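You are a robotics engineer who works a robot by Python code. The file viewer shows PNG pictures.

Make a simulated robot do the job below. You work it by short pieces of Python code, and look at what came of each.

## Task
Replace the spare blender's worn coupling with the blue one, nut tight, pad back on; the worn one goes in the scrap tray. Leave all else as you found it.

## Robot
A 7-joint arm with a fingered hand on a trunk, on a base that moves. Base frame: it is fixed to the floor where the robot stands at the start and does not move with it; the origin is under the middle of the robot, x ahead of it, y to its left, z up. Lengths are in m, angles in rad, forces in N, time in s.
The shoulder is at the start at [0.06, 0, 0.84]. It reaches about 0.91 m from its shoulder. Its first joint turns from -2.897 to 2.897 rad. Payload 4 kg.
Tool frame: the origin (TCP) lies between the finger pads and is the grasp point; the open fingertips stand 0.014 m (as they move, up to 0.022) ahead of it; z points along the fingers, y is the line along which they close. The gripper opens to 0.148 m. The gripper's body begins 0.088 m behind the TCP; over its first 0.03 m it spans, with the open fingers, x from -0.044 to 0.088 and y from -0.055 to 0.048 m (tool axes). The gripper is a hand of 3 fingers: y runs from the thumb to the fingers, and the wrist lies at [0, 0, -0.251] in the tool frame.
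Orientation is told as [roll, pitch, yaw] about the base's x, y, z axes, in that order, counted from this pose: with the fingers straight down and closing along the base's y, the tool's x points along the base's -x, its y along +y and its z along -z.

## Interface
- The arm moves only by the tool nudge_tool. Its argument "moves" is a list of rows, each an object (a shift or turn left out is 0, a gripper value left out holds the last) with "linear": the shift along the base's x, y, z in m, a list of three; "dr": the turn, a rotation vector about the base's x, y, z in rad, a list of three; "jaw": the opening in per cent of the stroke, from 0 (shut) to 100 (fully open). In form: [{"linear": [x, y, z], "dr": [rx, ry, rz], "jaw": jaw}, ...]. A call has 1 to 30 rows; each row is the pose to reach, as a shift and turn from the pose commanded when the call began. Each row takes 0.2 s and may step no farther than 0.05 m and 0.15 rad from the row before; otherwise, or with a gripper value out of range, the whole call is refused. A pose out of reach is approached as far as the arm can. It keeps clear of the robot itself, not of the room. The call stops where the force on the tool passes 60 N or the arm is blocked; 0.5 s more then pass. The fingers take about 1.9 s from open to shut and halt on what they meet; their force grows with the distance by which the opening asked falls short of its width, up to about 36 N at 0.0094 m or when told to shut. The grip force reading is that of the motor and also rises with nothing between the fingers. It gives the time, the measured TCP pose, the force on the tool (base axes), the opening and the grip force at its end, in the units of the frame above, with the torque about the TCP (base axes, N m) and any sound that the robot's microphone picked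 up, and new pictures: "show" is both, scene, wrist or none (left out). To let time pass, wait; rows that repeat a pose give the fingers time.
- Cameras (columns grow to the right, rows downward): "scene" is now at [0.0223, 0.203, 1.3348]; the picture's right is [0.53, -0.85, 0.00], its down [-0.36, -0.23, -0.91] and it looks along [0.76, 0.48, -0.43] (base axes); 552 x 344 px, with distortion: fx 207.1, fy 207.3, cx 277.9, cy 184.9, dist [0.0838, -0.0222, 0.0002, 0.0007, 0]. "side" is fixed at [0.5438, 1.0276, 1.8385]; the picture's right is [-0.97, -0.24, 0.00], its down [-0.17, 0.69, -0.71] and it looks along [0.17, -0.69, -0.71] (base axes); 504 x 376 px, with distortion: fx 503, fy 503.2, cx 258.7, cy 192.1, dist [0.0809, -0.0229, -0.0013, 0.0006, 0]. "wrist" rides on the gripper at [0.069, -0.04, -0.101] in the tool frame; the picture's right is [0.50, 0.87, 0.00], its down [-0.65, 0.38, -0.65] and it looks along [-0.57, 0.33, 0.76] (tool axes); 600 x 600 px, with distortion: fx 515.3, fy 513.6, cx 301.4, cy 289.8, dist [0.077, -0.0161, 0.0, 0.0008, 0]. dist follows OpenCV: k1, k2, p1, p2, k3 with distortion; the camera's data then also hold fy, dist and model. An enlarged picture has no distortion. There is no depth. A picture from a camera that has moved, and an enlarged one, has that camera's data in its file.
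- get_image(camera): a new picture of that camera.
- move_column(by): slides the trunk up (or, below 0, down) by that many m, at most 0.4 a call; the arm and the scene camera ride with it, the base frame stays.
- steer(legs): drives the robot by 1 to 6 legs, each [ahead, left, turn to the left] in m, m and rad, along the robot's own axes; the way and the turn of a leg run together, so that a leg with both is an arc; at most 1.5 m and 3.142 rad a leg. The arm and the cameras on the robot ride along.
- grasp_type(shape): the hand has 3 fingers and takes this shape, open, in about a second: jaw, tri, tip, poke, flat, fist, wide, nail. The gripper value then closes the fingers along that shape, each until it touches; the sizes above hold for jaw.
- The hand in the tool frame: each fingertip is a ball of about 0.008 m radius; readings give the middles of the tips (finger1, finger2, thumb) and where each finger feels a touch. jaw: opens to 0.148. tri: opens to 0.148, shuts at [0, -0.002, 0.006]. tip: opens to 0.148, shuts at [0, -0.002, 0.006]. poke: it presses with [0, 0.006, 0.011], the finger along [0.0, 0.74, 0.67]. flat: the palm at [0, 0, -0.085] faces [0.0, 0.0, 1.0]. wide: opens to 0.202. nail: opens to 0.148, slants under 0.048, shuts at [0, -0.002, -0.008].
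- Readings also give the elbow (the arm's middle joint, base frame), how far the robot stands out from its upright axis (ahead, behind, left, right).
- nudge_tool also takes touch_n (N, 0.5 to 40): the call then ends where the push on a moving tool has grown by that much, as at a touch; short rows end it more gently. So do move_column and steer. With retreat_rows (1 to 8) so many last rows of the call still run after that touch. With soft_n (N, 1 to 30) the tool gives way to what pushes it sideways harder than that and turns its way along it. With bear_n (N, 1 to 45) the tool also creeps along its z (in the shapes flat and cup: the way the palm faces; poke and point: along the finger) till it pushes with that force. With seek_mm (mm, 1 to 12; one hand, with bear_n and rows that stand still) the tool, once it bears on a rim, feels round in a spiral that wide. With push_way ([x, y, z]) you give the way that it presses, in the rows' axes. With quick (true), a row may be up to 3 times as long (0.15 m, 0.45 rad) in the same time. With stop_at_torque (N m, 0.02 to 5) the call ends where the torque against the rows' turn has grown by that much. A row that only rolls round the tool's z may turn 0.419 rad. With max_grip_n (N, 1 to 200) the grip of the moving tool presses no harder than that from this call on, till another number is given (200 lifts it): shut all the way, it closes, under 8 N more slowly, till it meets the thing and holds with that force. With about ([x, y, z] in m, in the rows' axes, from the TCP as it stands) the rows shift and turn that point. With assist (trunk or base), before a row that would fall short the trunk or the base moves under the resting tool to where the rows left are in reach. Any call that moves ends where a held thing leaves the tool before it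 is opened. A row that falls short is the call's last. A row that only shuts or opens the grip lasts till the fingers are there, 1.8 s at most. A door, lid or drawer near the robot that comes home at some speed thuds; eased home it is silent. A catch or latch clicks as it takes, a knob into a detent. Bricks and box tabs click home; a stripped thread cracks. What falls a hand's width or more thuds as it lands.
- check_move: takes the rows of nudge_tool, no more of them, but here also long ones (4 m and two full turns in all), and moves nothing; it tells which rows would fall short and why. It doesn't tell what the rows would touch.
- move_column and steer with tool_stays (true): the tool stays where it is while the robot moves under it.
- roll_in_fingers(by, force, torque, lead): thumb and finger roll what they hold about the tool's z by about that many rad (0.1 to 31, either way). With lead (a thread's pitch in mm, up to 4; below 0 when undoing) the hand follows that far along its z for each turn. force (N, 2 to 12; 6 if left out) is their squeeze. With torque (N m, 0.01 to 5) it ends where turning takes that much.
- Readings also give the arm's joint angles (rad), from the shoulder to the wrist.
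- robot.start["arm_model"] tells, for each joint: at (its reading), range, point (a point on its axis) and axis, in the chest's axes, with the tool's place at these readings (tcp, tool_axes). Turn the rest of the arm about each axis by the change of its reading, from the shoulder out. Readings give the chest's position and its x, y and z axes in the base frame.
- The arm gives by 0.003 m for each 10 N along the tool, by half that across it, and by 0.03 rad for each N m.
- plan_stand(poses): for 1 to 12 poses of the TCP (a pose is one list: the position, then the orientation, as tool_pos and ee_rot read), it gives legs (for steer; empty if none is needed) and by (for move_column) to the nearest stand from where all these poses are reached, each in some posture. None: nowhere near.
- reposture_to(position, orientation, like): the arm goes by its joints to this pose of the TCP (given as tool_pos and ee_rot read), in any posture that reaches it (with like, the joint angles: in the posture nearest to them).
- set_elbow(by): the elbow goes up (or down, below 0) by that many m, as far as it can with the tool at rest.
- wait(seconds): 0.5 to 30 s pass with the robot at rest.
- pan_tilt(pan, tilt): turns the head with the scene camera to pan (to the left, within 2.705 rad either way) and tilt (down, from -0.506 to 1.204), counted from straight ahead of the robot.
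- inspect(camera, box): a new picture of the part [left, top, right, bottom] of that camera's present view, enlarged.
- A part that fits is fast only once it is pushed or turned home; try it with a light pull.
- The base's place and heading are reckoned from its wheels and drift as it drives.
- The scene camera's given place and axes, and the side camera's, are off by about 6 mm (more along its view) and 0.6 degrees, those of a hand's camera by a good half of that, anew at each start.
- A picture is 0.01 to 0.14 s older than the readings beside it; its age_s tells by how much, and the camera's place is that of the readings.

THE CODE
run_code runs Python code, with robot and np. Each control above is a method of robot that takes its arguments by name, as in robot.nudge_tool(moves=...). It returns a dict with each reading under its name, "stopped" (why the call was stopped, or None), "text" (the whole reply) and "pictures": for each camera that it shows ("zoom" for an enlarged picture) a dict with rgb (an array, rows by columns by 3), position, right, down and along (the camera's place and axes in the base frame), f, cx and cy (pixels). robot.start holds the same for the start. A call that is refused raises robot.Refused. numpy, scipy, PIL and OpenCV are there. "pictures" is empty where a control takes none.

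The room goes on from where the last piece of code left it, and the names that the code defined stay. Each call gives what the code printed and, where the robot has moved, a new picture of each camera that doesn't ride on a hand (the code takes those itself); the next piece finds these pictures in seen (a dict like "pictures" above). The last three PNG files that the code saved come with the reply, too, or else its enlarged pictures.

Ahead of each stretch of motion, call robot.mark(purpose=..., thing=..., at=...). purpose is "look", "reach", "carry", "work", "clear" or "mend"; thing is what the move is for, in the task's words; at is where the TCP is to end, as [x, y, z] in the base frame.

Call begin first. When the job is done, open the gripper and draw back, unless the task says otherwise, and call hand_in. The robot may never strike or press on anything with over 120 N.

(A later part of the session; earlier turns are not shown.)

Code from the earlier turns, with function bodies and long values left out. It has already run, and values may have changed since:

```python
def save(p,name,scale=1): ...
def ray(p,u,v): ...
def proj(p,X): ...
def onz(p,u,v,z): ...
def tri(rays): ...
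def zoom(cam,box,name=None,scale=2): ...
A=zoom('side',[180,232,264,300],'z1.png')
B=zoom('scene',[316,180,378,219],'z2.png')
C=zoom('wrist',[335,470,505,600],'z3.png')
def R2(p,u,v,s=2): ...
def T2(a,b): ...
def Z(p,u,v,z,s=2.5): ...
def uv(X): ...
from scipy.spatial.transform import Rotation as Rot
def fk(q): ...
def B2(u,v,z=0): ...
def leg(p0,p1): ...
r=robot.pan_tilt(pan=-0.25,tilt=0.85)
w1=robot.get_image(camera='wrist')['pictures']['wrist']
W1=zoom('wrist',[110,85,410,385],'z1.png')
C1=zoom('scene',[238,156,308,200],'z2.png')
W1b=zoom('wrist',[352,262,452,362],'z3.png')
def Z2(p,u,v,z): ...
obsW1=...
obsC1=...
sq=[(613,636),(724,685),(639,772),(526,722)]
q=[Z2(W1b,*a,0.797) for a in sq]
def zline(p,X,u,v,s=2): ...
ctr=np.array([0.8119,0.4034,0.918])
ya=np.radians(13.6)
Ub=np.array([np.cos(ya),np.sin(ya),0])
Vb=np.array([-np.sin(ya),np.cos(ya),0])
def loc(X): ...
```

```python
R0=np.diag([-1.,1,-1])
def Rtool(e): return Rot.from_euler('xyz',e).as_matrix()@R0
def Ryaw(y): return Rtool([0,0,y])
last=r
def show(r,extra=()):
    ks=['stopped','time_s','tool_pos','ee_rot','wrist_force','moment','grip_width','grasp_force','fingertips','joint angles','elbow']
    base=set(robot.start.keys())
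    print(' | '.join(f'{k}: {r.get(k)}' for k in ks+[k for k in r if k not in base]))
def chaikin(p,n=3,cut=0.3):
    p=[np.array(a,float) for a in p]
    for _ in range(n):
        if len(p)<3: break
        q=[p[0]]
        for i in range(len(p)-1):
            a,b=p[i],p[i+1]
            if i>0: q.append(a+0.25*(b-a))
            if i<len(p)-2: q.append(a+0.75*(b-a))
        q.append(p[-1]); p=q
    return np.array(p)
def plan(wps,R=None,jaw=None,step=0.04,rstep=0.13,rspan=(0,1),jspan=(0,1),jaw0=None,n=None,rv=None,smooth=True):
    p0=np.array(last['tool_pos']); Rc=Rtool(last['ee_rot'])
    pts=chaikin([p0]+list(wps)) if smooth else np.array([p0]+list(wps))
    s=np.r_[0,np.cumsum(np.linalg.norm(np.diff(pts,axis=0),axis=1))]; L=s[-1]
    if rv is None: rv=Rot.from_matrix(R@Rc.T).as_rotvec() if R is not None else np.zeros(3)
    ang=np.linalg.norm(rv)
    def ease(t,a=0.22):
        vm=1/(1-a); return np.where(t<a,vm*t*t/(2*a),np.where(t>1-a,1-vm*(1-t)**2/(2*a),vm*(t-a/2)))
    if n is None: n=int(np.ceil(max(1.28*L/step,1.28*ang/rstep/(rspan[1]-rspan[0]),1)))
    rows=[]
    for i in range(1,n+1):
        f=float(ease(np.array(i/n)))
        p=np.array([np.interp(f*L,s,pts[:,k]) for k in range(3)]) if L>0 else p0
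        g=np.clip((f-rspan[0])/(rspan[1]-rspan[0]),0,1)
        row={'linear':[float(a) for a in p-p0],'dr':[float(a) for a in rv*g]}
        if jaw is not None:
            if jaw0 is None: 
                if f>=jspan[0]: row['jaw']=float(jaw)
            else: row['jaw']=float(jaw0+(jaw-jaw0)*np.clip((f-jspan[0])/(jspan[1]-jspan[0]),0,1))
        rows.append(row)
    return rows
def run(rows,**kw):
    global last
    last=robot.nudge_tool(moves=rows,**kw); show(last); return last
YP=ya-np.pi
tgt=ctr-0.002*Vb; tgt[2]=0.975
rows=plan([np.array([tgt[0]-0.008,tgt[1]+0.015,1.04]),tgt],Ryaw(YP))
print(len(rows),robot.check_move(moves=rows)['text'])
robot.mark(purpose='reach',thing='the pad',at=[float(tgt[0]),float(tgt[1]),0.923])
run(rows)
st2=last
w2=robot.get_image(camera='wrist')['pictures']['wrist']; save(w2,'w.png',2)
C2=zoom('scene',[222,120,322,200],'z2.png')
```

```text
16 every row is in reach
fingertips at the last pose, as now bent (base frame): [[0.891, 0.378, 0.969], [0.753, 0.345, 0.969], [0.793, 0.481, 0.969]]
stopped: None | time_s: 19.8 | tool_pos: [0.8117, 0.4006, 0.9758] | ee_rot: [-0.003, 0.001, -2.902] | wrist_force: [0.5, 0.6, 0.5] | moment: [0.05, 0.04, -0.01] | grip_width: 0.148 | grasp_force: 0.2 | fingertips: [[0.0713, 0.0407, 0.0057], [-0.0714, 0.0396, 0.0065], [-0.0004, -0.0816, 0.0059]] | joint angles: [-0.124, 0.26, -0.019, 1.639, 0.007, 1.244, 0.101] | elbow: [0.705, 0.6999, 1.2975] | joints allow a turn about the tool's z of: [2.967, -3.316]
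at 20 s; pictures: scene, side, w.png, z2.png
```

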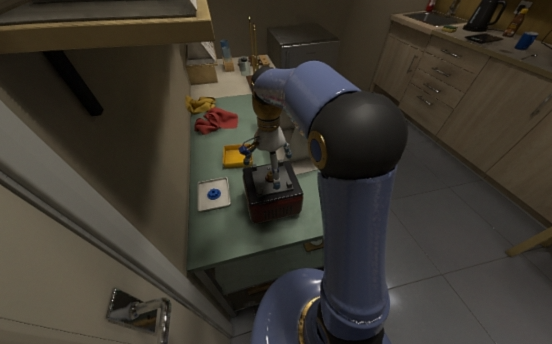

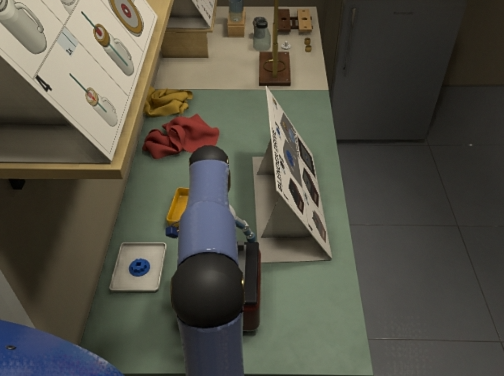

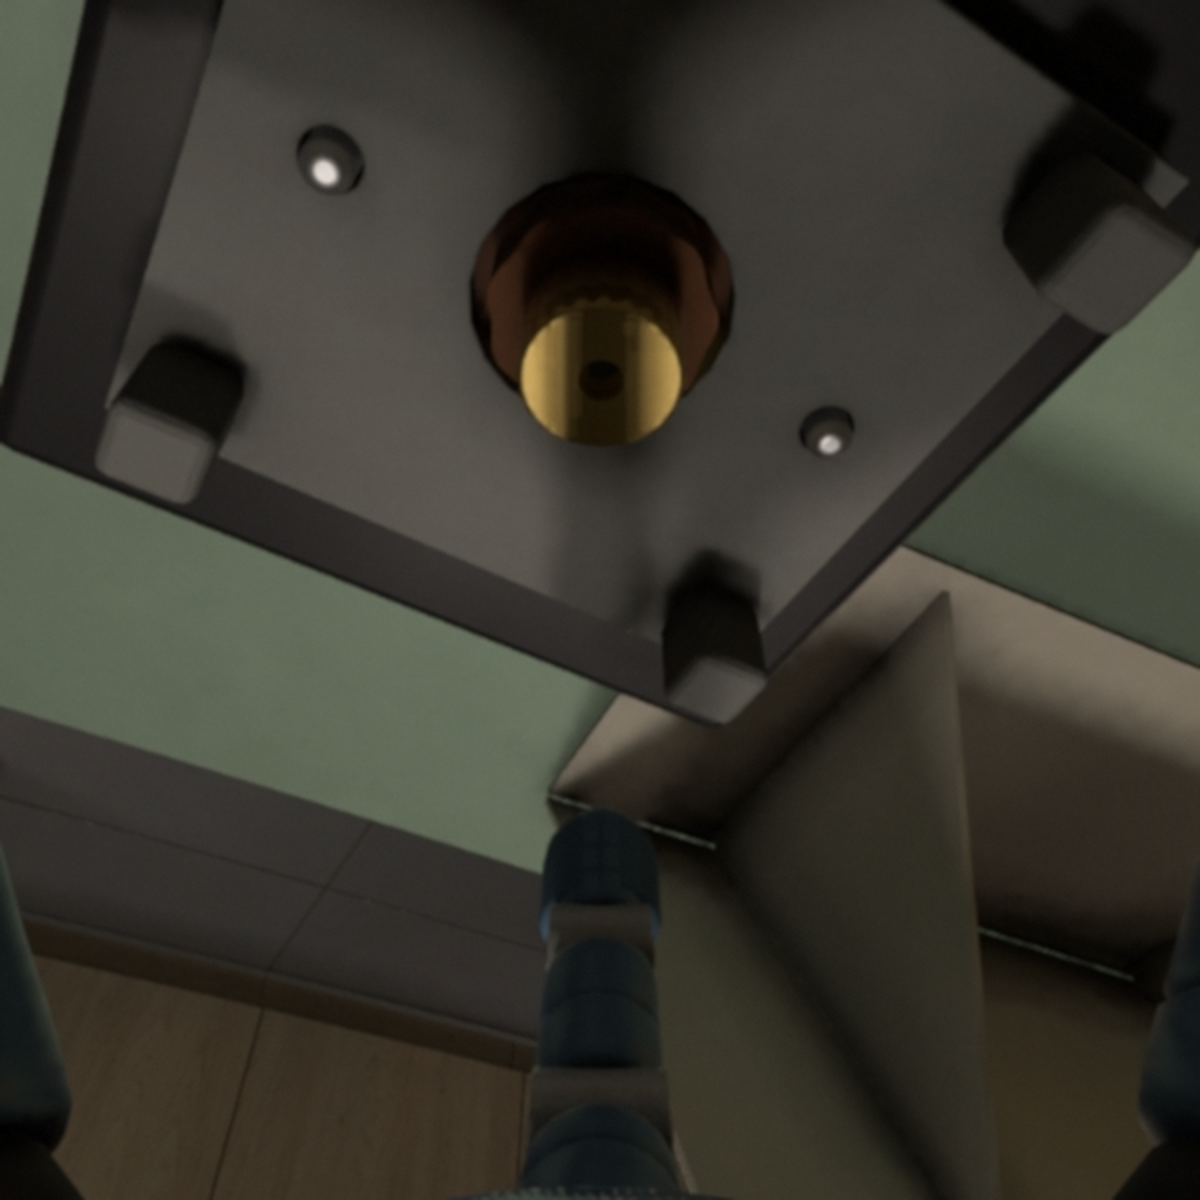

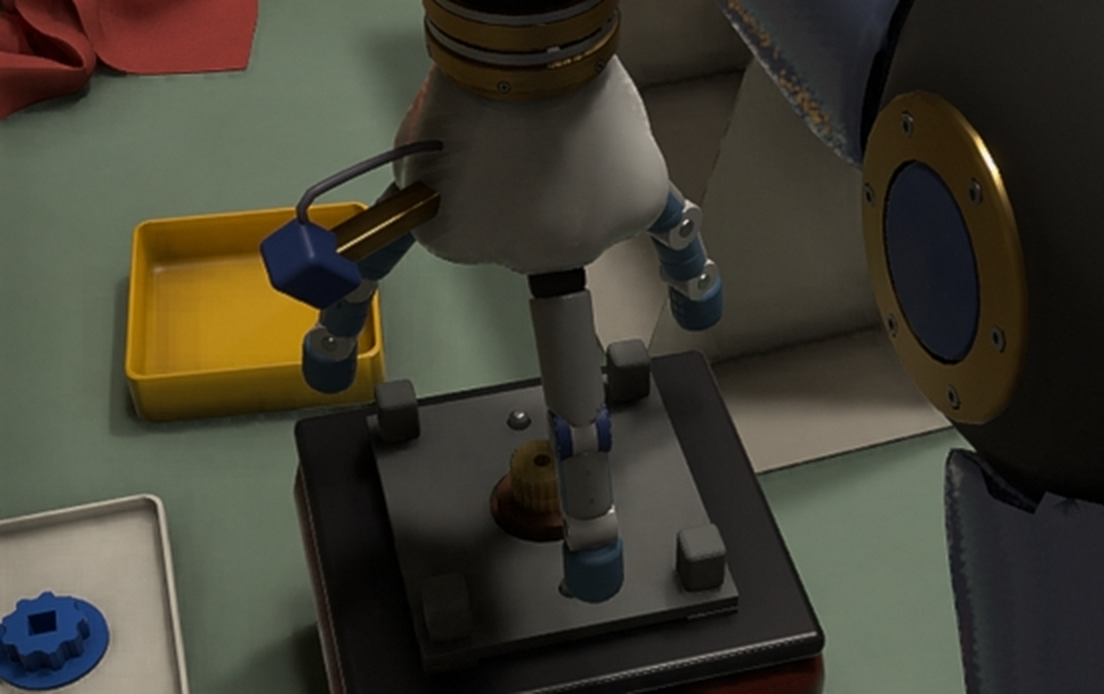

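```python
W2a=zoom('wrist',[30,0,330,300],'z1.png'); W2b=zoom('wrist',[300,50,600,350],'z2.png')
C2b=zoom('scene',[244,146,304,198],'z3.png')
```

```text
at 20 s; pictures: z1.png, z2.png, z3.png
```

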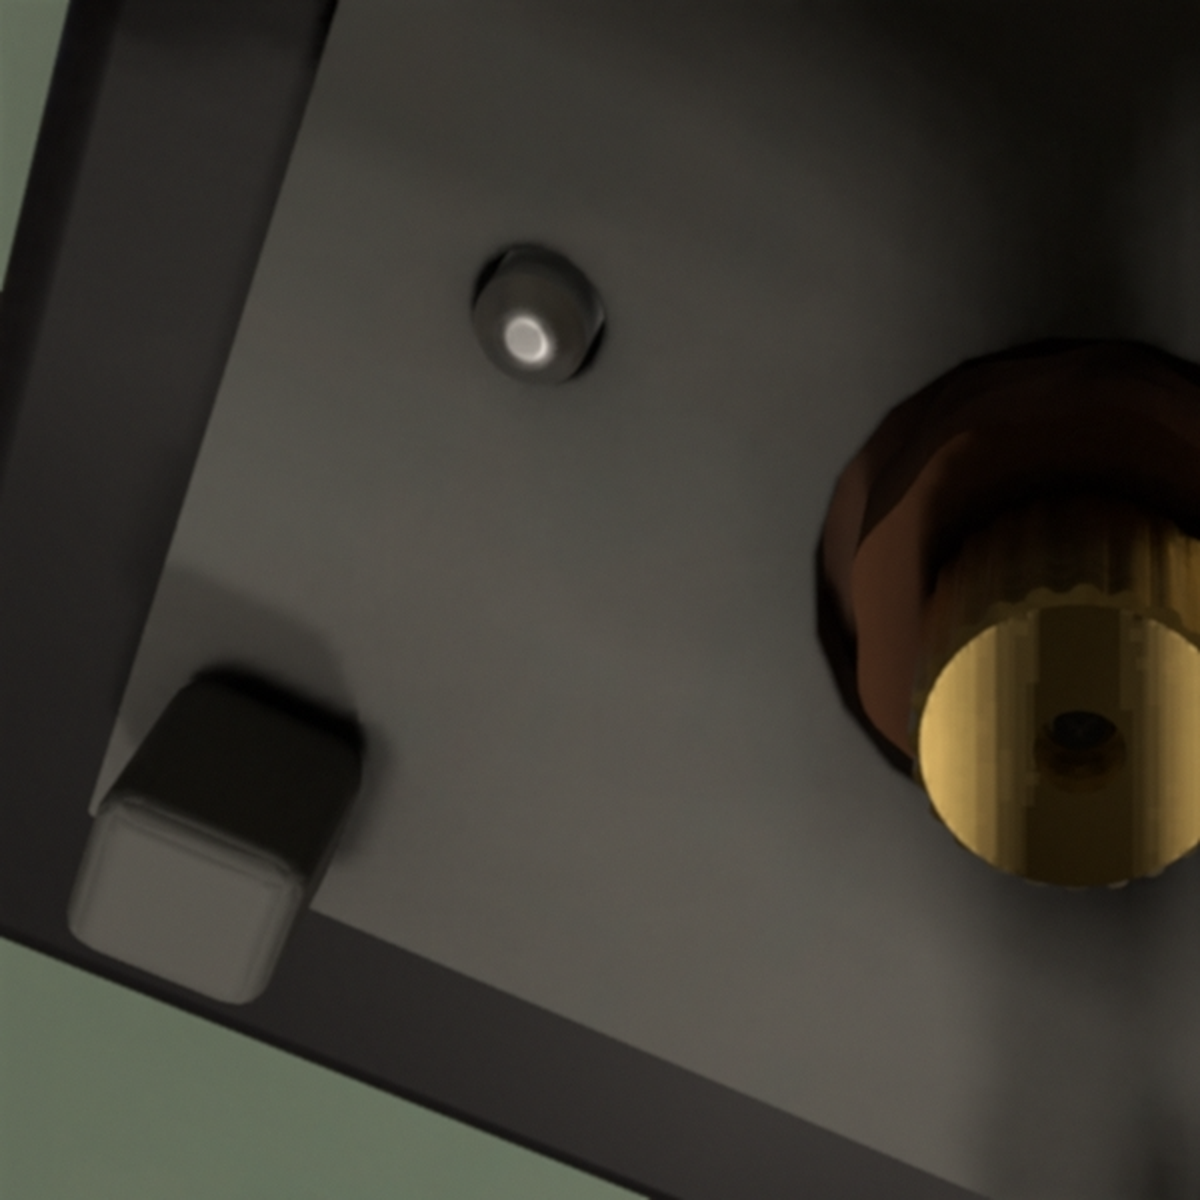

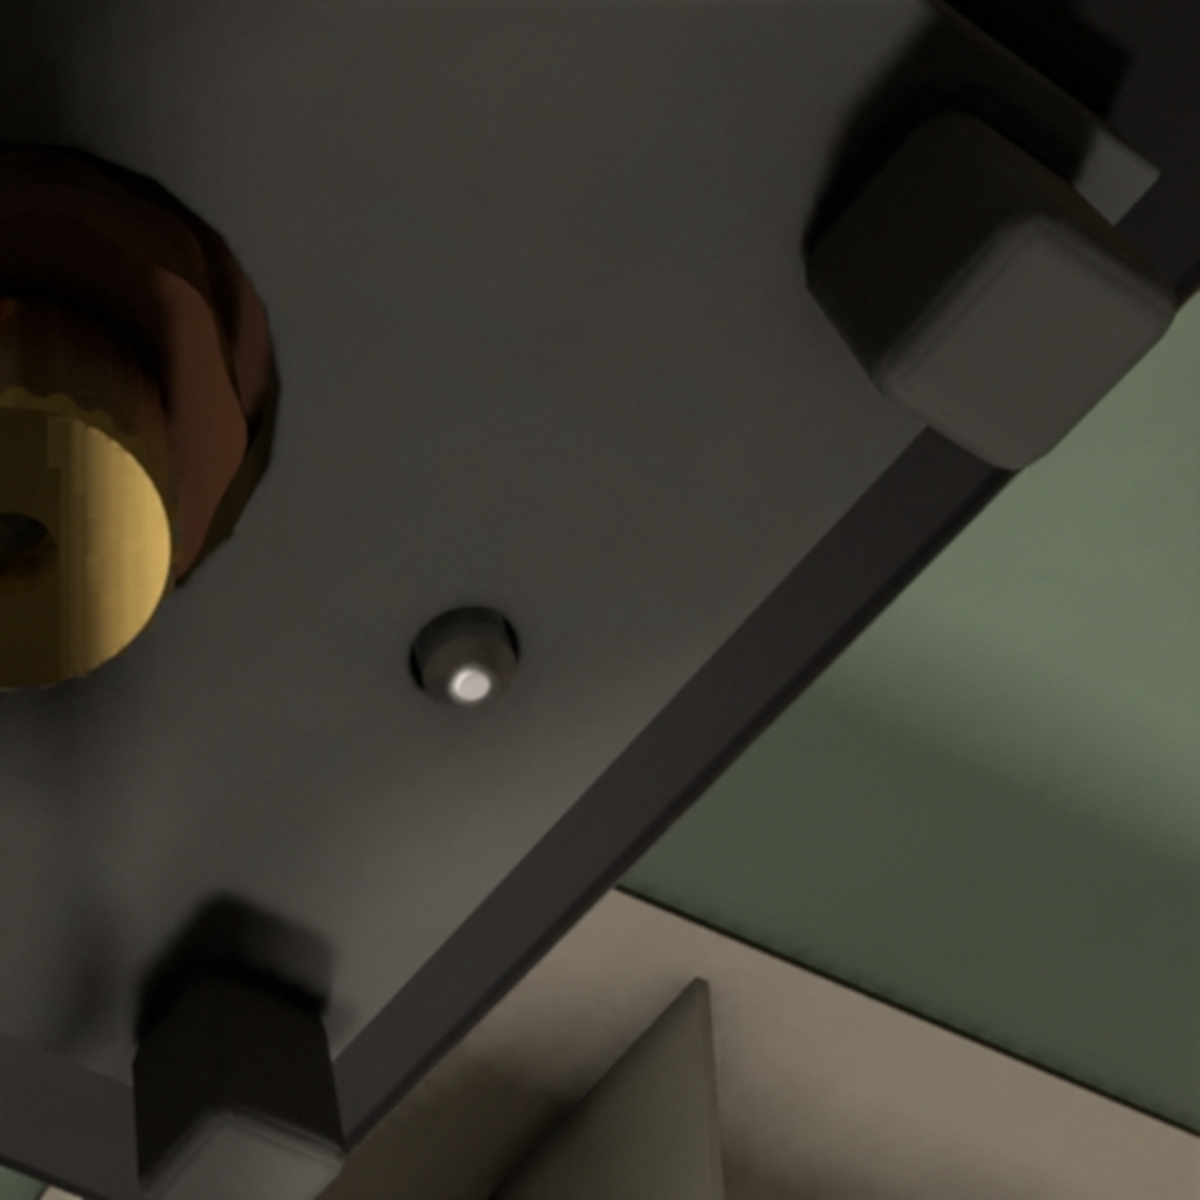

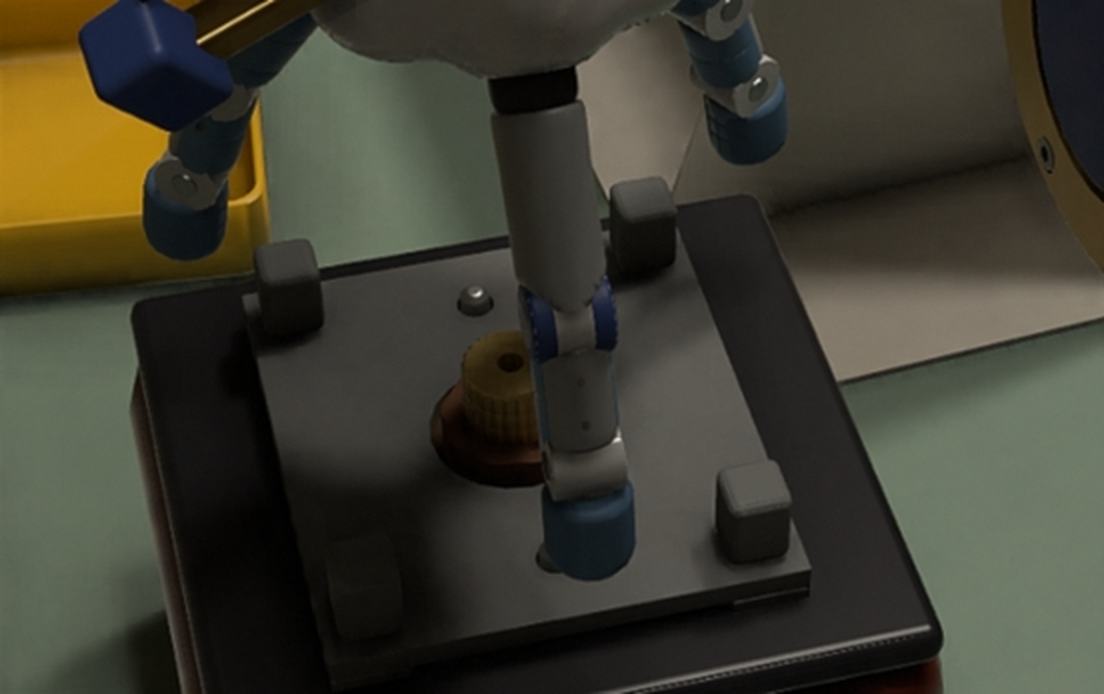

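```python
from scipy.optimize import least_squares
def adj(p,d):
    # d: 3 shifts (right,down,along), 3 rotations, camera axes
    Rm=np.array([p['right'],p['down'],p['along']]).T
    u_,_,v_=np.linalg.svd(Rm); Rm=u_@v_
    q=dict(p); q['position']=np.array(p['position'])+Rm@d[:3]
    Rn=Rm@Rot.from_rotvec(d[3:]).as_matrix(); q['right'],q['down'],q['along']=Rn.T
    return q
def P2(p,X,s=2): return (proj(p,X)+.5)*s-.5
def tips(st): return np.array(st['tool_pos'])+np.array(st['fingertips'])@Rtool(st['ee_rot']).T
OBS=[('w',W1,dict(obsW1,tL=(702,412),tR=(450,814)),2),
('w',W2a,{'cFL':(89,812),'hL':(539,315),'tL':(526,341),'nut':(1080,747),'pFL':(184,900)},2),
('w',W2b,{'cBR':(1160,173),'hR':(465,657),'tR':(471,685),'pBR':(1028,343)},2),
('w',w2,{'pFR':(716,690)},2),
('c',C1,dict(obsC1,tL=(571,487),tR=(477,187)),2),
('c',C2b,{'cFL':(809,569),'cBR':(243,296),'hR':(475,303),'tR':(475,291),'nut':(510,362),'pFL':(753,486),'pBR':(286,262),'pFR':(641,199)},2)]
def model(x):
    cx,cy,cz,yw,a,b,s,hp,hn,pa,pb,hq=x[:12]
    L={'cFL':(-a,b,0),'cBL':(a,b,0),'cFR':(-a,-b,0),'cBR':(a,-b,0),'hL':(0,s,0),'hR':(0,-s,0),'tL':(0,s,hp),'tR':(0,-s,hp),'nut':(0,0,hn),'pFL':(-pa,pb,hq),'pBL':(pa,pb,hq),'pFR':(-pa,-pb,hq),'pBR':(pa,-pb,hq)}
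    Rz=Rot.from_euler('z',yw).as_matrix()
    return {k:np.array([cx,cy,cz])+Rz@np.array(v) for k,v in L.items()}
def res(x):
    M=model(x); dw=x[12:18]; dc=x[18:24]; out=[]
    for c,p,ob,s in OBS:
        q=adj(p,dw if c=='w' else dc)
        for k,v in ob.items():
            out+=list((P2(q,M[k],s)-v)/(4 if k[0]=='p' else 2))
    T=tips(st2); q=adj(C2b,dc)
    for t,v in zip(T,[(184,222),(748,128),(590,535)]):
        e=P2(q,t)-v; out+=[e[0]/3,e[1]/8]
    e=P2(adj(w2,dw),T[1])-(601,862); out+=[e[0]/1.5,e[1]/10]
    out+=list(dw[:3]/0.002)+list(dw[3:]/0.004)+list(dc[:3]/0.005)+list(dc[3:]/0.008)
    return np.array(out)
x0=np.r_[0.8119,0.4034,0.918,ya,0.06,0.065,0.046,0.004,0.0225,0.048,0.053,0.021,np.zeros(12)]
sol=least_squares(res,x0,x_scale=0.001); x=sol.x
sd=np.sqrt(np.diag(np.linalg.inv(sol.jac.T@sol.jac)))
print(x[:12],np.degrees(x[3]));print(sd[:12]);print('dw',x[12:18],sd[12:18]);print('dc',x[18:]); print(np.round(sol.fun,1))
dw=x[12:18];dc=x[18:24]
```

```text
[0.8122 0.4027 0.9211 0.2376 0.0593 0.0644 0.0456 0.0046 0.0226 0.0475
 0.0526 0.0202] 13.6119874073761
[0.0003 0.0003 0.0011 0.0031 0.0002 0.0002 0.0002 0.0002 0.0003 0.0002
 0.0003 0.0003]
dw [ 0.      0.0046  0.0021  0.0061 -0.0018 -0.0008] [0.0006 0.0008 0.0009 0.0018 0.0025 0.0025]
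dc [-0.0056  0.0002  0.0031 -0.003  -0.0127  0.0055]
[ 0.1  0.3 -1.1  0.2  0.3  0.3 -0.3 -1.3  0.1 -1.3  0.2 -1.1  0.1  0.3
 -0.1 -1.1 -0.1 -0.5 -0.   0.4  0.9  0.5  0.1  1.8 -0.6  0.7  0.5  0.5
  0.4 -1.4 -0.3  1.3 -0.4  0.7  0.4  0.6 -0.6 -1.   0.7 -0.5 -0.6  0.1
  0.1 -0.3 -0.1 -0.3 -0.4 -0.7  0.3 -0.  -0.6  1.3 -0.1  0.2 -0.1  0.9
 -0.1  0.1 -0.   0.1 -0.4  0.  -0.6 -0.2  1.  -0.8 -0.3 -0.4  0.2  0.1
 -0.2 -0.2  0.1  0.4  0.1  0.  -0.  -0.1  0.4 -0.4  1.8 -0.2 -0.3 -0.1
  0.5 -1.  -0.3  0.2  0.   2.3  1.1  1.5 -0.5 -0.2 -1.1  0.   0.6 -0.4
 -1.6  0.7]
at 20 s; pictures: none, as the robot has not moved
```

```python
ctr=x[:3].copy(); ya=x[3]
Ub=np.array([np.cos(ya),np.sin(ya),0]);Vb=np.array([-np.sin(ya),np.cos(ya),0]); Zv=np.array([0,0,1.])
def at(X,z): return np.array([X[0],X[1],z])
def fl(X): return [float(a) for a in X]
YP=ya-np.pi
G=ctr-0.002*Vb
p0=np.array(last['tool_pos']); rv=Rot.from_matrix(Ryaw(YP)@Rtool(last['ee_rot']).T).as_rotvec()
zs=[0.965,0.955,0.945,0.937,0.932,0.929,0.927,0.9255,0.924,0.9225,0.921]
rows=[{'linear':fl(at(G,z)-p0),'dr':fl(rv)} for z in zs]
robot.mark(purpose='reach',thing='the pad',at=fl(at(G,0.925)))
run(rows,touch_n=3); print(last['text'])
w=robot.get_image(camera='wrist')['pictures']['wrist']; save(w,'w.png',2)
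c=zoom('scene',[240,146,310,204],'z2.png')
```

```text
stopped: stopped in row 11: the force on the tool changed by as much as was asked; the commanded pose now lies on the row's line, as far along as the tool got | time_s: 23.2 | tool_pos: [0.8138, 0.4021, 0.9228] | ee_rot: [0.006, 0.0, -2.901] | wrist_force: [0.9, 0.4, 1.5] | moment: [0.05, -0.01, 0.01] | grip_width: 0.148 | grasp_force: 0.1 | fingertips: [[0.0713, 0.0407, 0.0057], [-0.0714, 0.0396, 0.0065], [-0.0004, -0.0816, 0.0059]] | joint angles: [-0.129, 0.298, -0.016, 1.752, 0.003, 1.087, 0.106] | elbow: [0.7095, 0.6901, 1.2912] | touch: [None, [-0.0711, 0.0411, 0.0128], [0.0003, -0.0822, 0.0132]] | joints allow a turn about the tool's z of: [3.84, -3.316] | stopped in row 11: the force on the tool changed by as much as was asked; the commanded pose now lies on the row's line, as far along as the tool got
time_s: 23.2
tool_pos: [0.8138, 0.4021, 0.9228]
ee_rot: [0.006, 0.0, -2.901]
wrist_force: [0.9, 0.4, 1.5]
moment: [0.05, -0.01, 0.01]
grip_width: 0.148
grasp_force: 0.1
shape: jaw
fingertips: [[0.0713, 0.0407, 0.0057], [-0.0714, 0.0396, 0.0065], [-0.0004, -0.0816, 0.0059]]
touch: [-, [-0.0711, 0.0411, 0.0128], [0.0003, -0.0822, 0.0132]]
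joint angles: [-0.129, 0.298, -0.016, 1.752, 0.003, 1.087, 0.106]
elbow: [0.7095, 0.6901, 1.2912]
joints allow a turn about the tool's z of: [3.84, -3.316]
trunk travel left (down, up): [-0.415, 0.175]
robot x, y, heading: [0.6486, 0.8751, -1.337]
stands out: [0.549, 0.294, 0.321, 0.285]
chest position: [0.649, 0.8734, 0.9803]
chest axes: [[0.2337, -0.9723, 0.0], [0.9723, 0.2337, -0.0001], [0.0001, 0.0, 1.0]]
head pan, tilt: [-0.248, 0.852]
stopped in row 11: the force on the tool changed by as much as was asked; the commanded pose now lies on the row's line, as far along as the tool got
at 23 s; pictures: scene, side, w.png, z2.png
```

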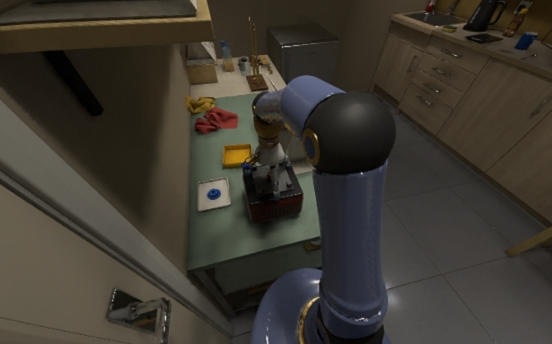

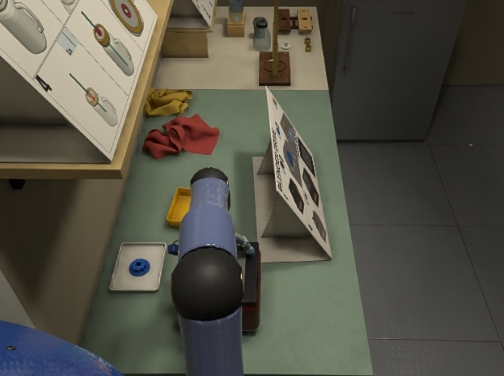

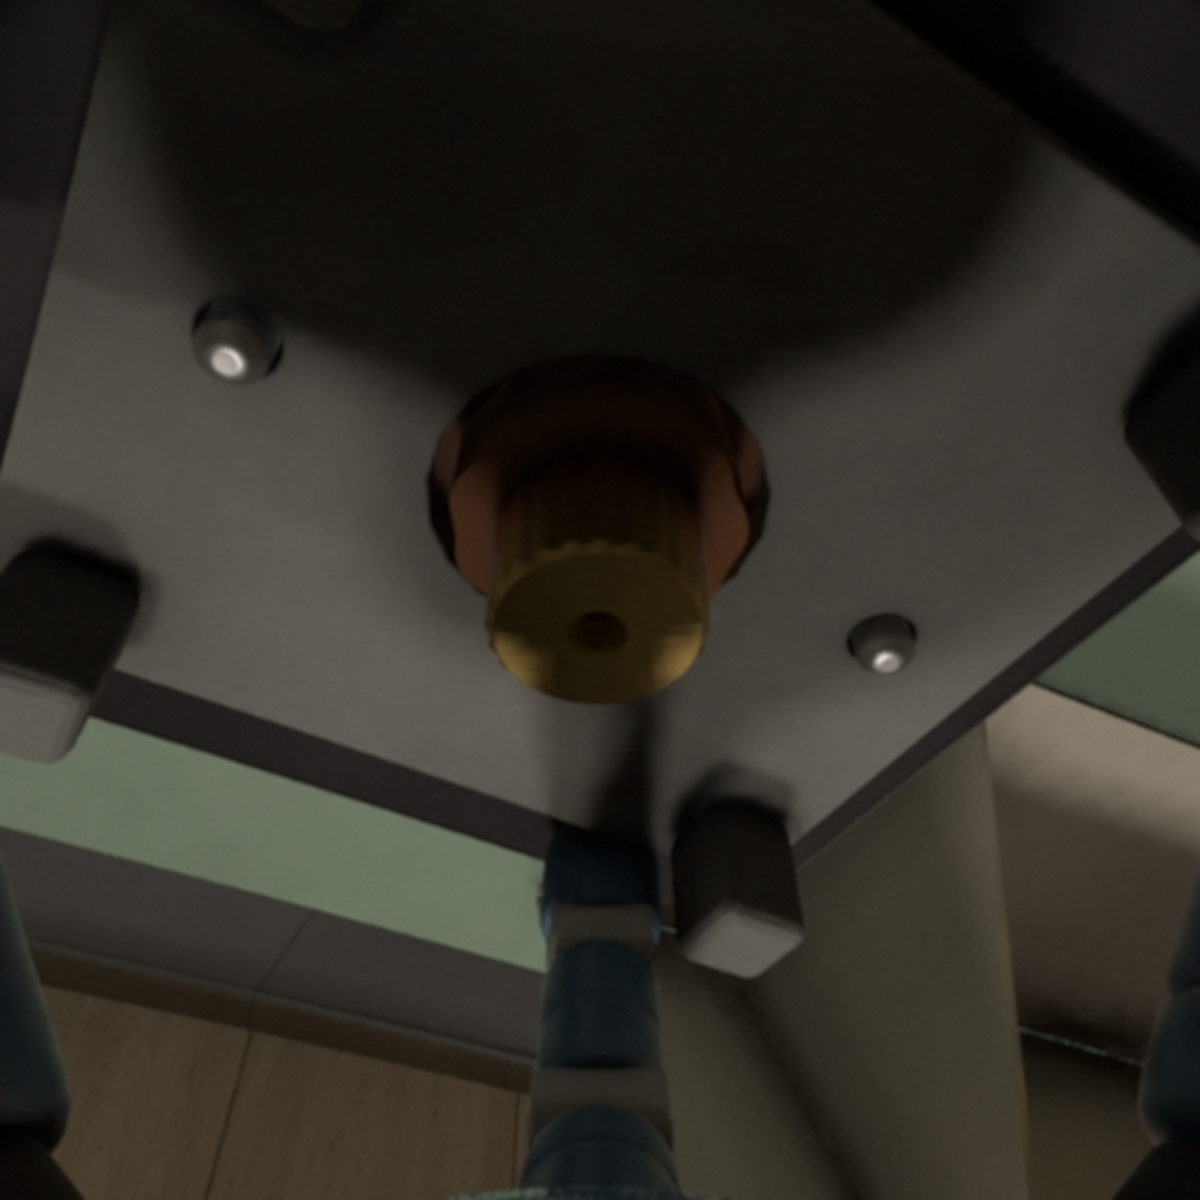

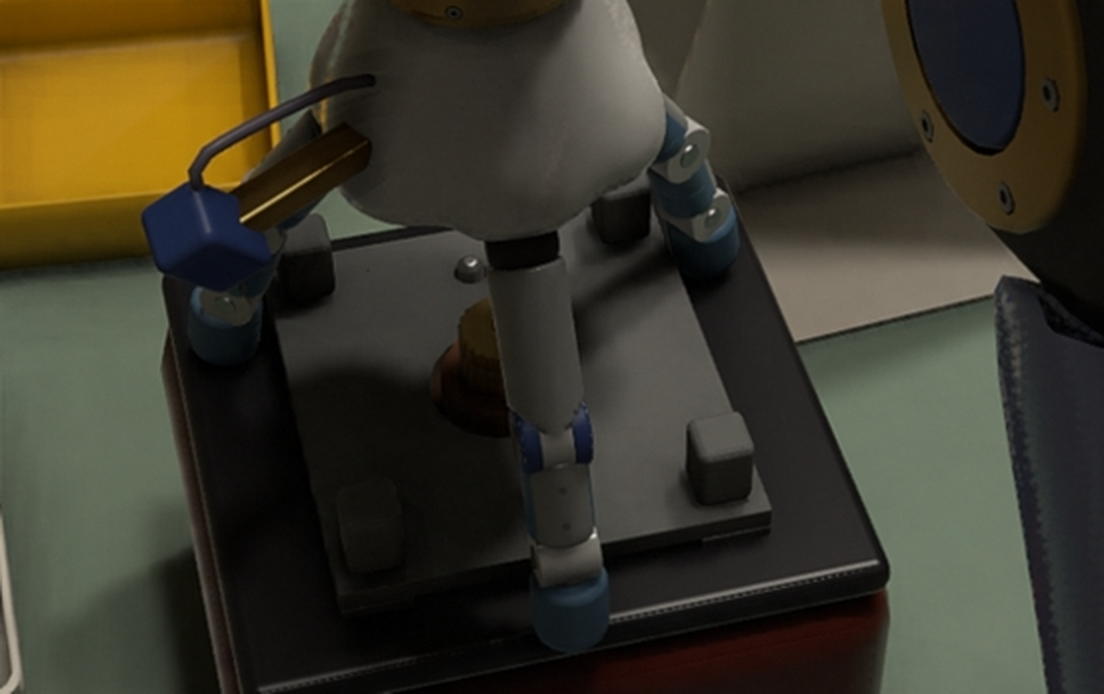

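```python
d=-0.001*Ub-0.0007*Vb+0.0004*Zv
robot.mark(purpose='reach',thing='the pad',at=fl(np.array(last['tool_pos'])+d))
run([{'linear':fl(d),'jaw':97},{'linear':fl(d),'jaw':0}],max_grip_n=12); print(last['touch'] if 'touch' in last else None)
w=robot.get_image(camera='wrist')['pictures']['wrist']; save(w,'w.png',2)
c=zoom('scene',[240,146,310,204],'z2.png')
```

```text
stopped: None | time_s: 24.1 | tool_pos: [0.8124, 0.4012, 0.9248] | ee_rot: [-0.002, -0.001, -2.903] | wrist_force: [0.8, -2.6, 6.1] | moment: [0.28, 0.04, -0.02] | grip_width: 0.1421 | grasp_force: 11.5 | fingertips: [[0.0648, 0.0362, 0.0071], [-0.0658, 0.0362, 0.0086], [-0.0003, -0.0727, 0.008]] | joint angles: [-0.126, 0.305, -0.017, 1.737, 0.005, 1.101, 0.103] | elbow: [0.7105, 0.685, 1.2914] | touch: [[0.0608, 0.0358, 0.007], [-0.0613, 0.0357, 0.0075], [0.0003, -0.0724, 0.0114]] | joints allow a turn about the tool's z of: [3.84, -3.316]
[[0.0608, 0.0358, 0.007], [-0.0613, 0.0357, 0.0075], [0.0003, -0.0724, 0.0114]]
at 24 s; pictures: scene, side, w.png, z2.png
```

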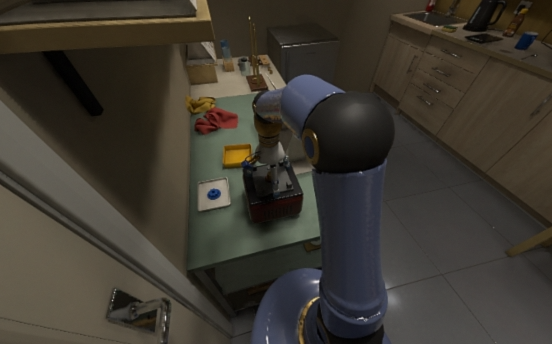

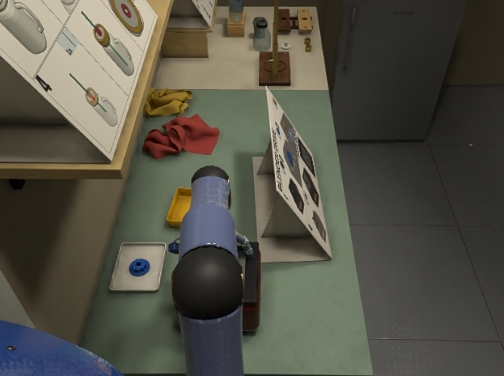

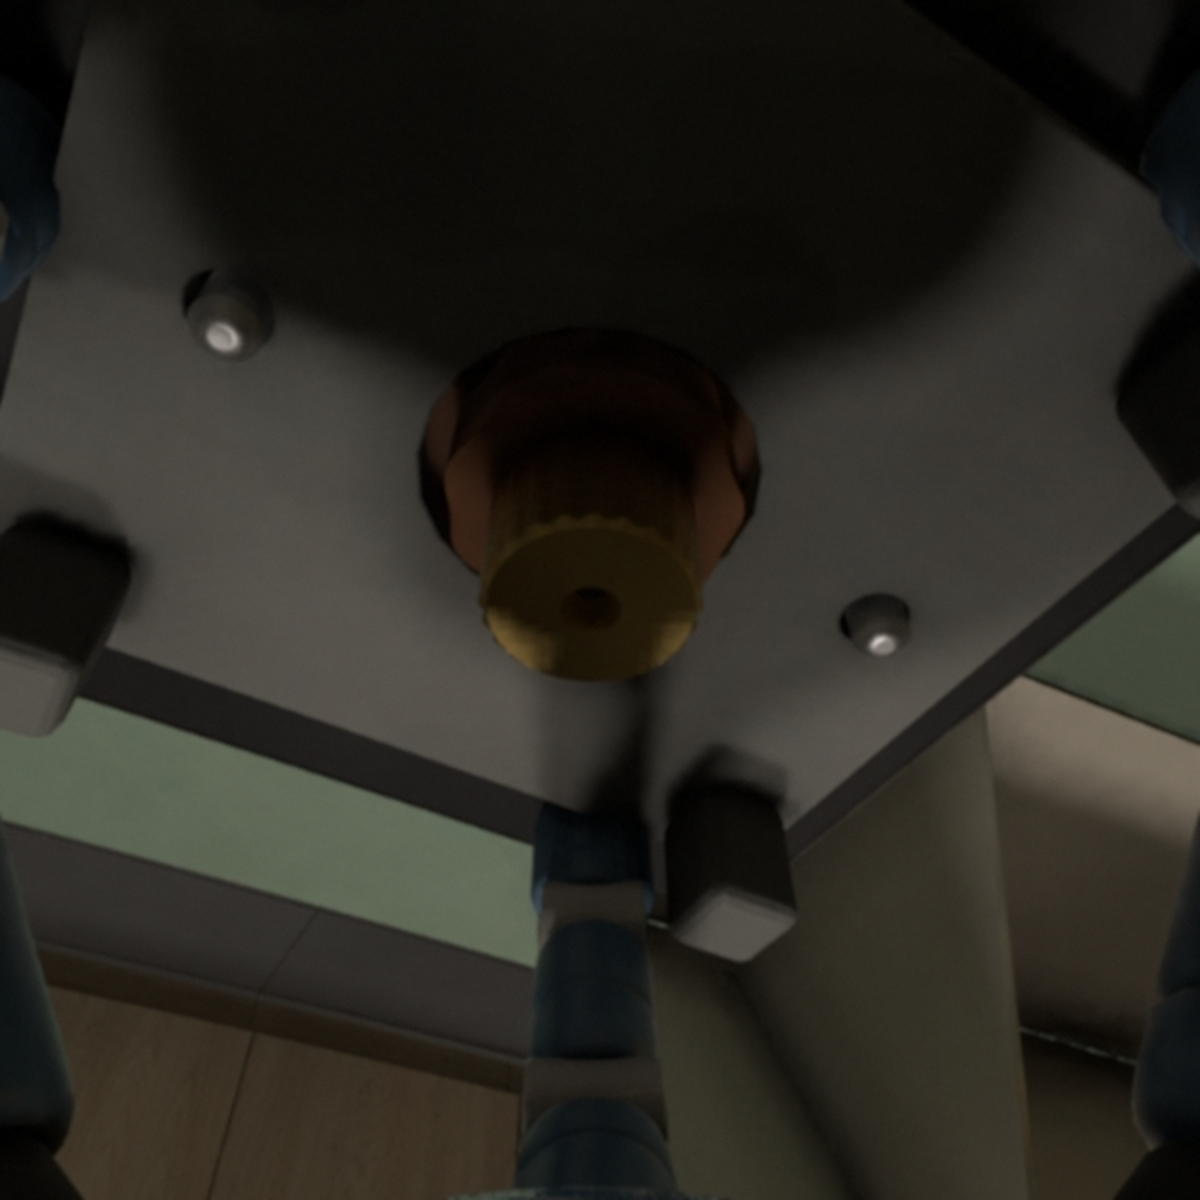

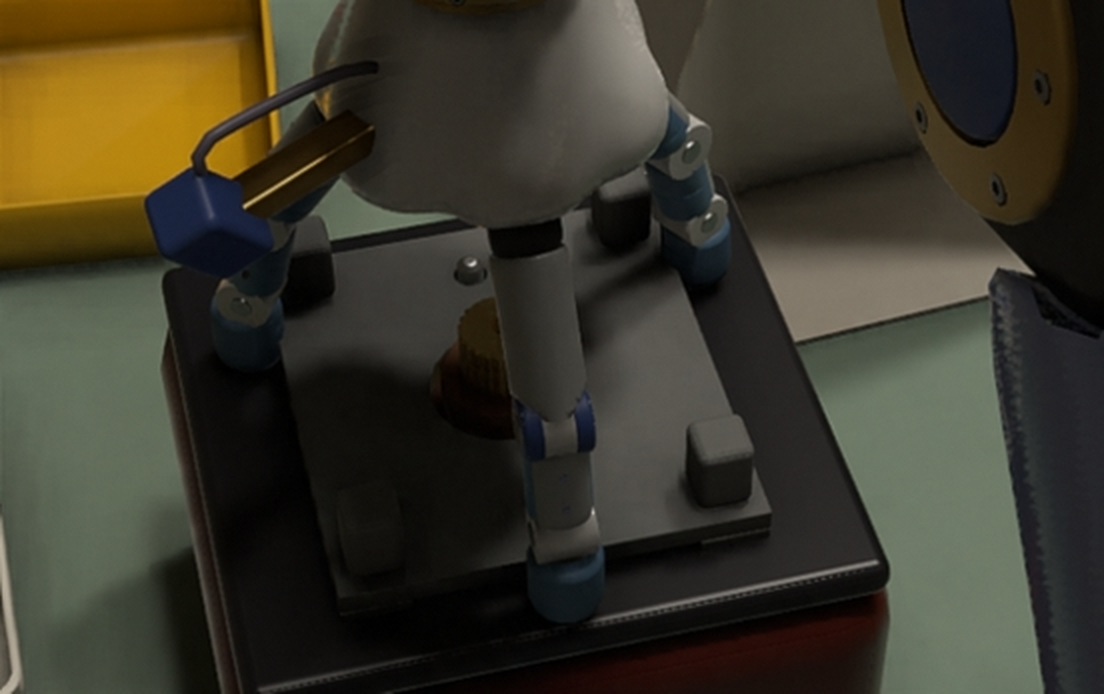

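```python
st_padgrip=last; w_padgrip=w
robot.mark(purpose='carry',thing='the pad',at=fl(at(B2(0.675,0.255),0.796)))
rows=[{'linear':[0,0,z]} for z in (0.001,0.002,0.003,0.0045,0.006)]
run(rows,touch_n=20)
w=robot.get_image(camera='wrist')['pictures']['wrist']; save(w,'w.png',2)
c=zoom('scene',[240,146,310,204],'z2.png')
```

```text
stopped: None | time_s: 25.5 | tool_pos: [0.8125, 0.3997, 0.9281] | ee_rot: [0.005, 0.0, -2.9] | wrist_force: [1.3, -0.1, -1.1] | moment: [0.04, 0.02, 0.0] | grip_width: 0.1409 | grasp_force: 12.2 | fingertips: [[0.0648, 0.0362, 0.0071], [-0.0658, 0.0362, 0.0086], [-0.0003, -0.0727, 0.008]] | joint angles: [-0.124, 0.297, -0.017, 1.738, 0.005, 1.101, 0.101] | elbow: [0.7119, 0.6903, 1.2947] | touch: [[0.0599, 0.0363, 0.0058], [-0.0597, 0.0361, 0.0064], [-0.0001, -0.0672, 0.0057]] | joints allow a turn about the tool's z of: [3.84, -3.316]
at 26 s; pictures: scene, side, w.png, z2.png
```

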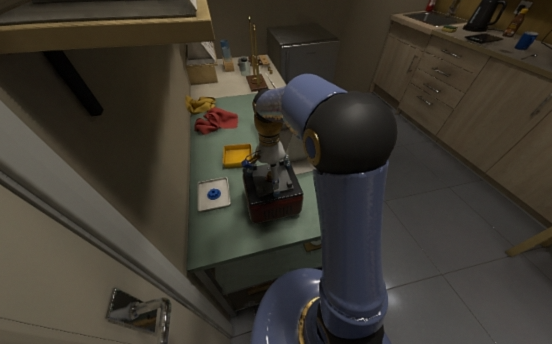

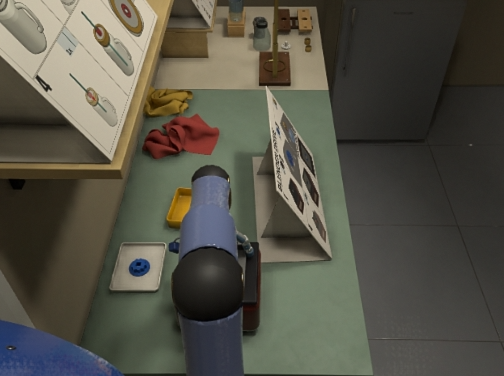

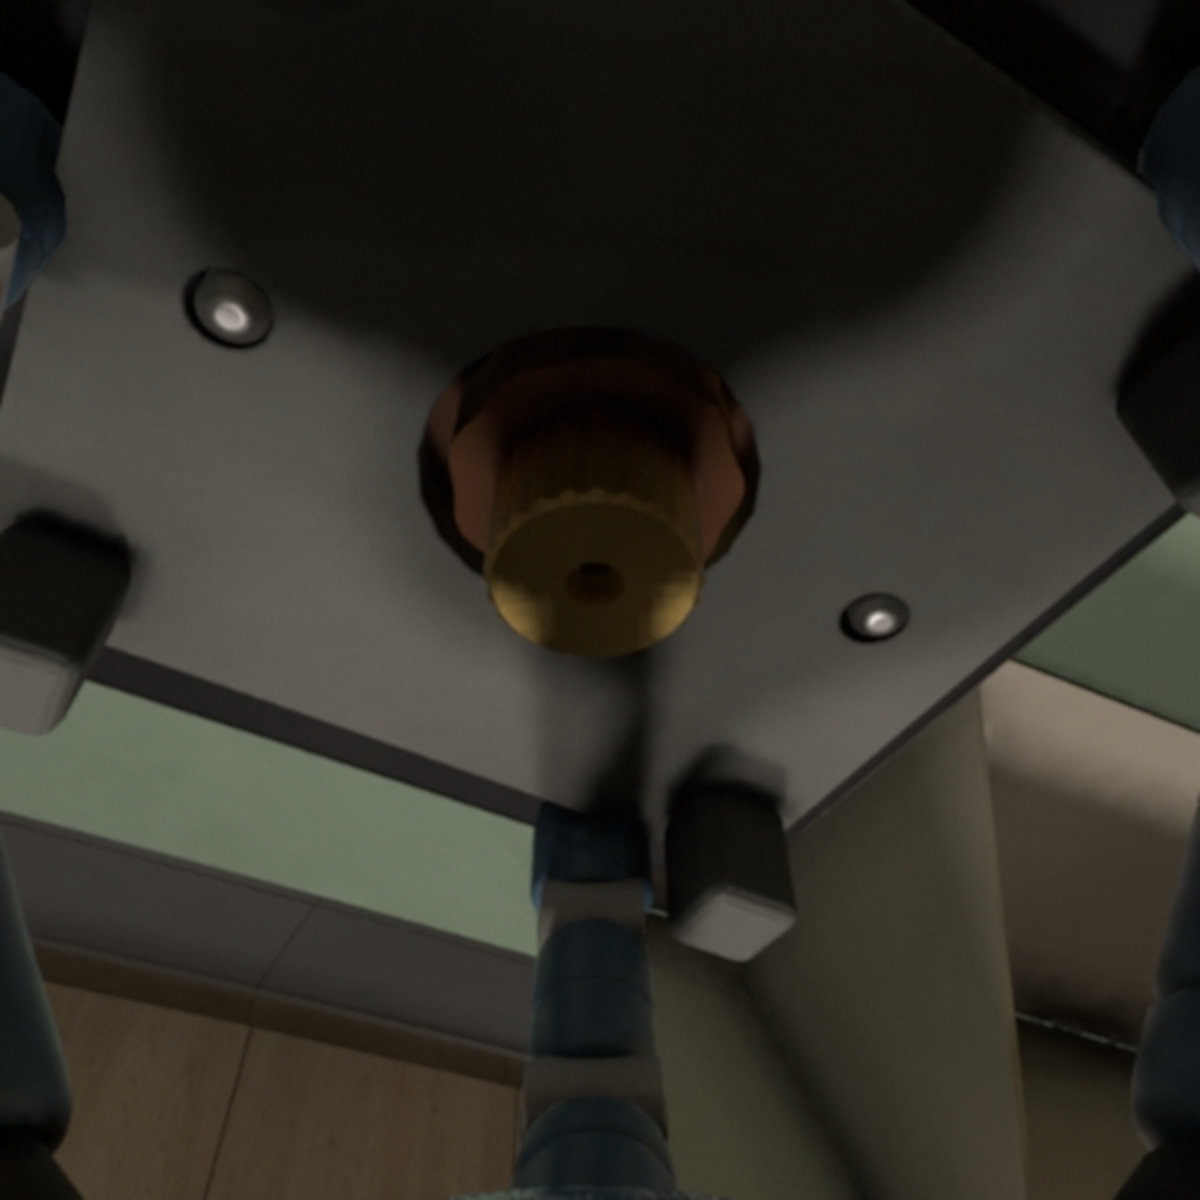

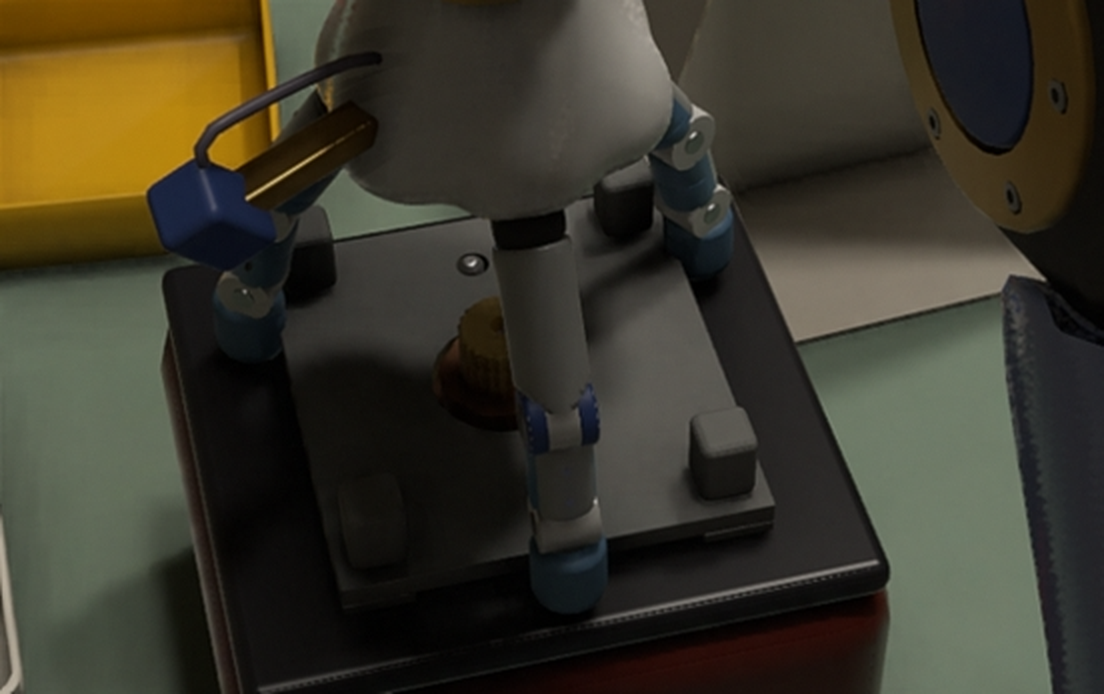

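```python
st_padlift=last; w_padlift=w
p0=np.array(last['tool_pos'])
run([{'linear':[0,0,z]} for z in (0.004,0.011,0.021,0.033,0.045)])
PADSPOT=B2(0.655,0.26)
p0=np.array(last['tool_pos'])
if last['stopped'] is None and all(t is not None for t in last['touch']):
    rows=plan([at(p0,0.992),at(PADSPOT,0.995),at(PADSPOT,0.90),at(PADSPOT,0.815)],step=0.035)
    print(len(rows)); run(rows)
w=robot.get_image(camera='wrist')['pictures']['wrist']; save(w,'w.png',1.5)
```

```text
stopped: None | time_s: 27.0 | tool_pos: [0.8119, 0.4012, 0.9733] | ee_rot: [0.005, 0.0, -2.9] | wrist_force: [0.8, 0.4, -1.9] | moment: [0.02, 0.0, 0.0] | grip_width: 0.1412 | grasp_force: 12.2 | fingertips: [[0.0648, 0.0373, 0.008], [-0.0659, 0.0359, 0.0081], [-0.0003, -0.0717, 0.008]] | joint angles: [-0.126, 0.255, -0.016, 1.649, 0.003, 1.23, 0.103] | elbow: [0.7038, 0.7043, 1.2992] | touch: [[0.0598, 0.0372, 0.0054], [-0.0599, 0.0371, 0.0063], [-0.0002, -0.066, 0.0062]] | joints allow a turn about the tool's z of: [2.967, -3.316]
15
stopped: None | time_s: 30.5 | tool_pos: [0.5799, 0.4037, 0.816] | ee_rot: [0.005, 0.0, -2.9] | wrist_force: [-0.7, 1.3, -0.4] | moment: [0.01, -0.01, 0.0] | grip_width: 0.1415 | grasp_force: 11.1 | fingertips: [[0.0652, 0.0383, 0.0075], [-0.0652, 0.0381, 0.0077], [-0.0003, -0.0714, 0.0088]] | joint angles: [0.278, 0.414, -0.192, 1.965, 0.113, 0.768, -0.539] | elbow: [0.6489, 0.6477, 1.273] | touch: [[0.0603, 0.0375, 0.0052], [-0.0598, 0.0386, 0.0056], [-0.0001, -0.0656, 0.007]] | joints allow a turn about the tool's z of: [4.363, -3.491]
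at 30 s; pictures: scene, side, w.png
```

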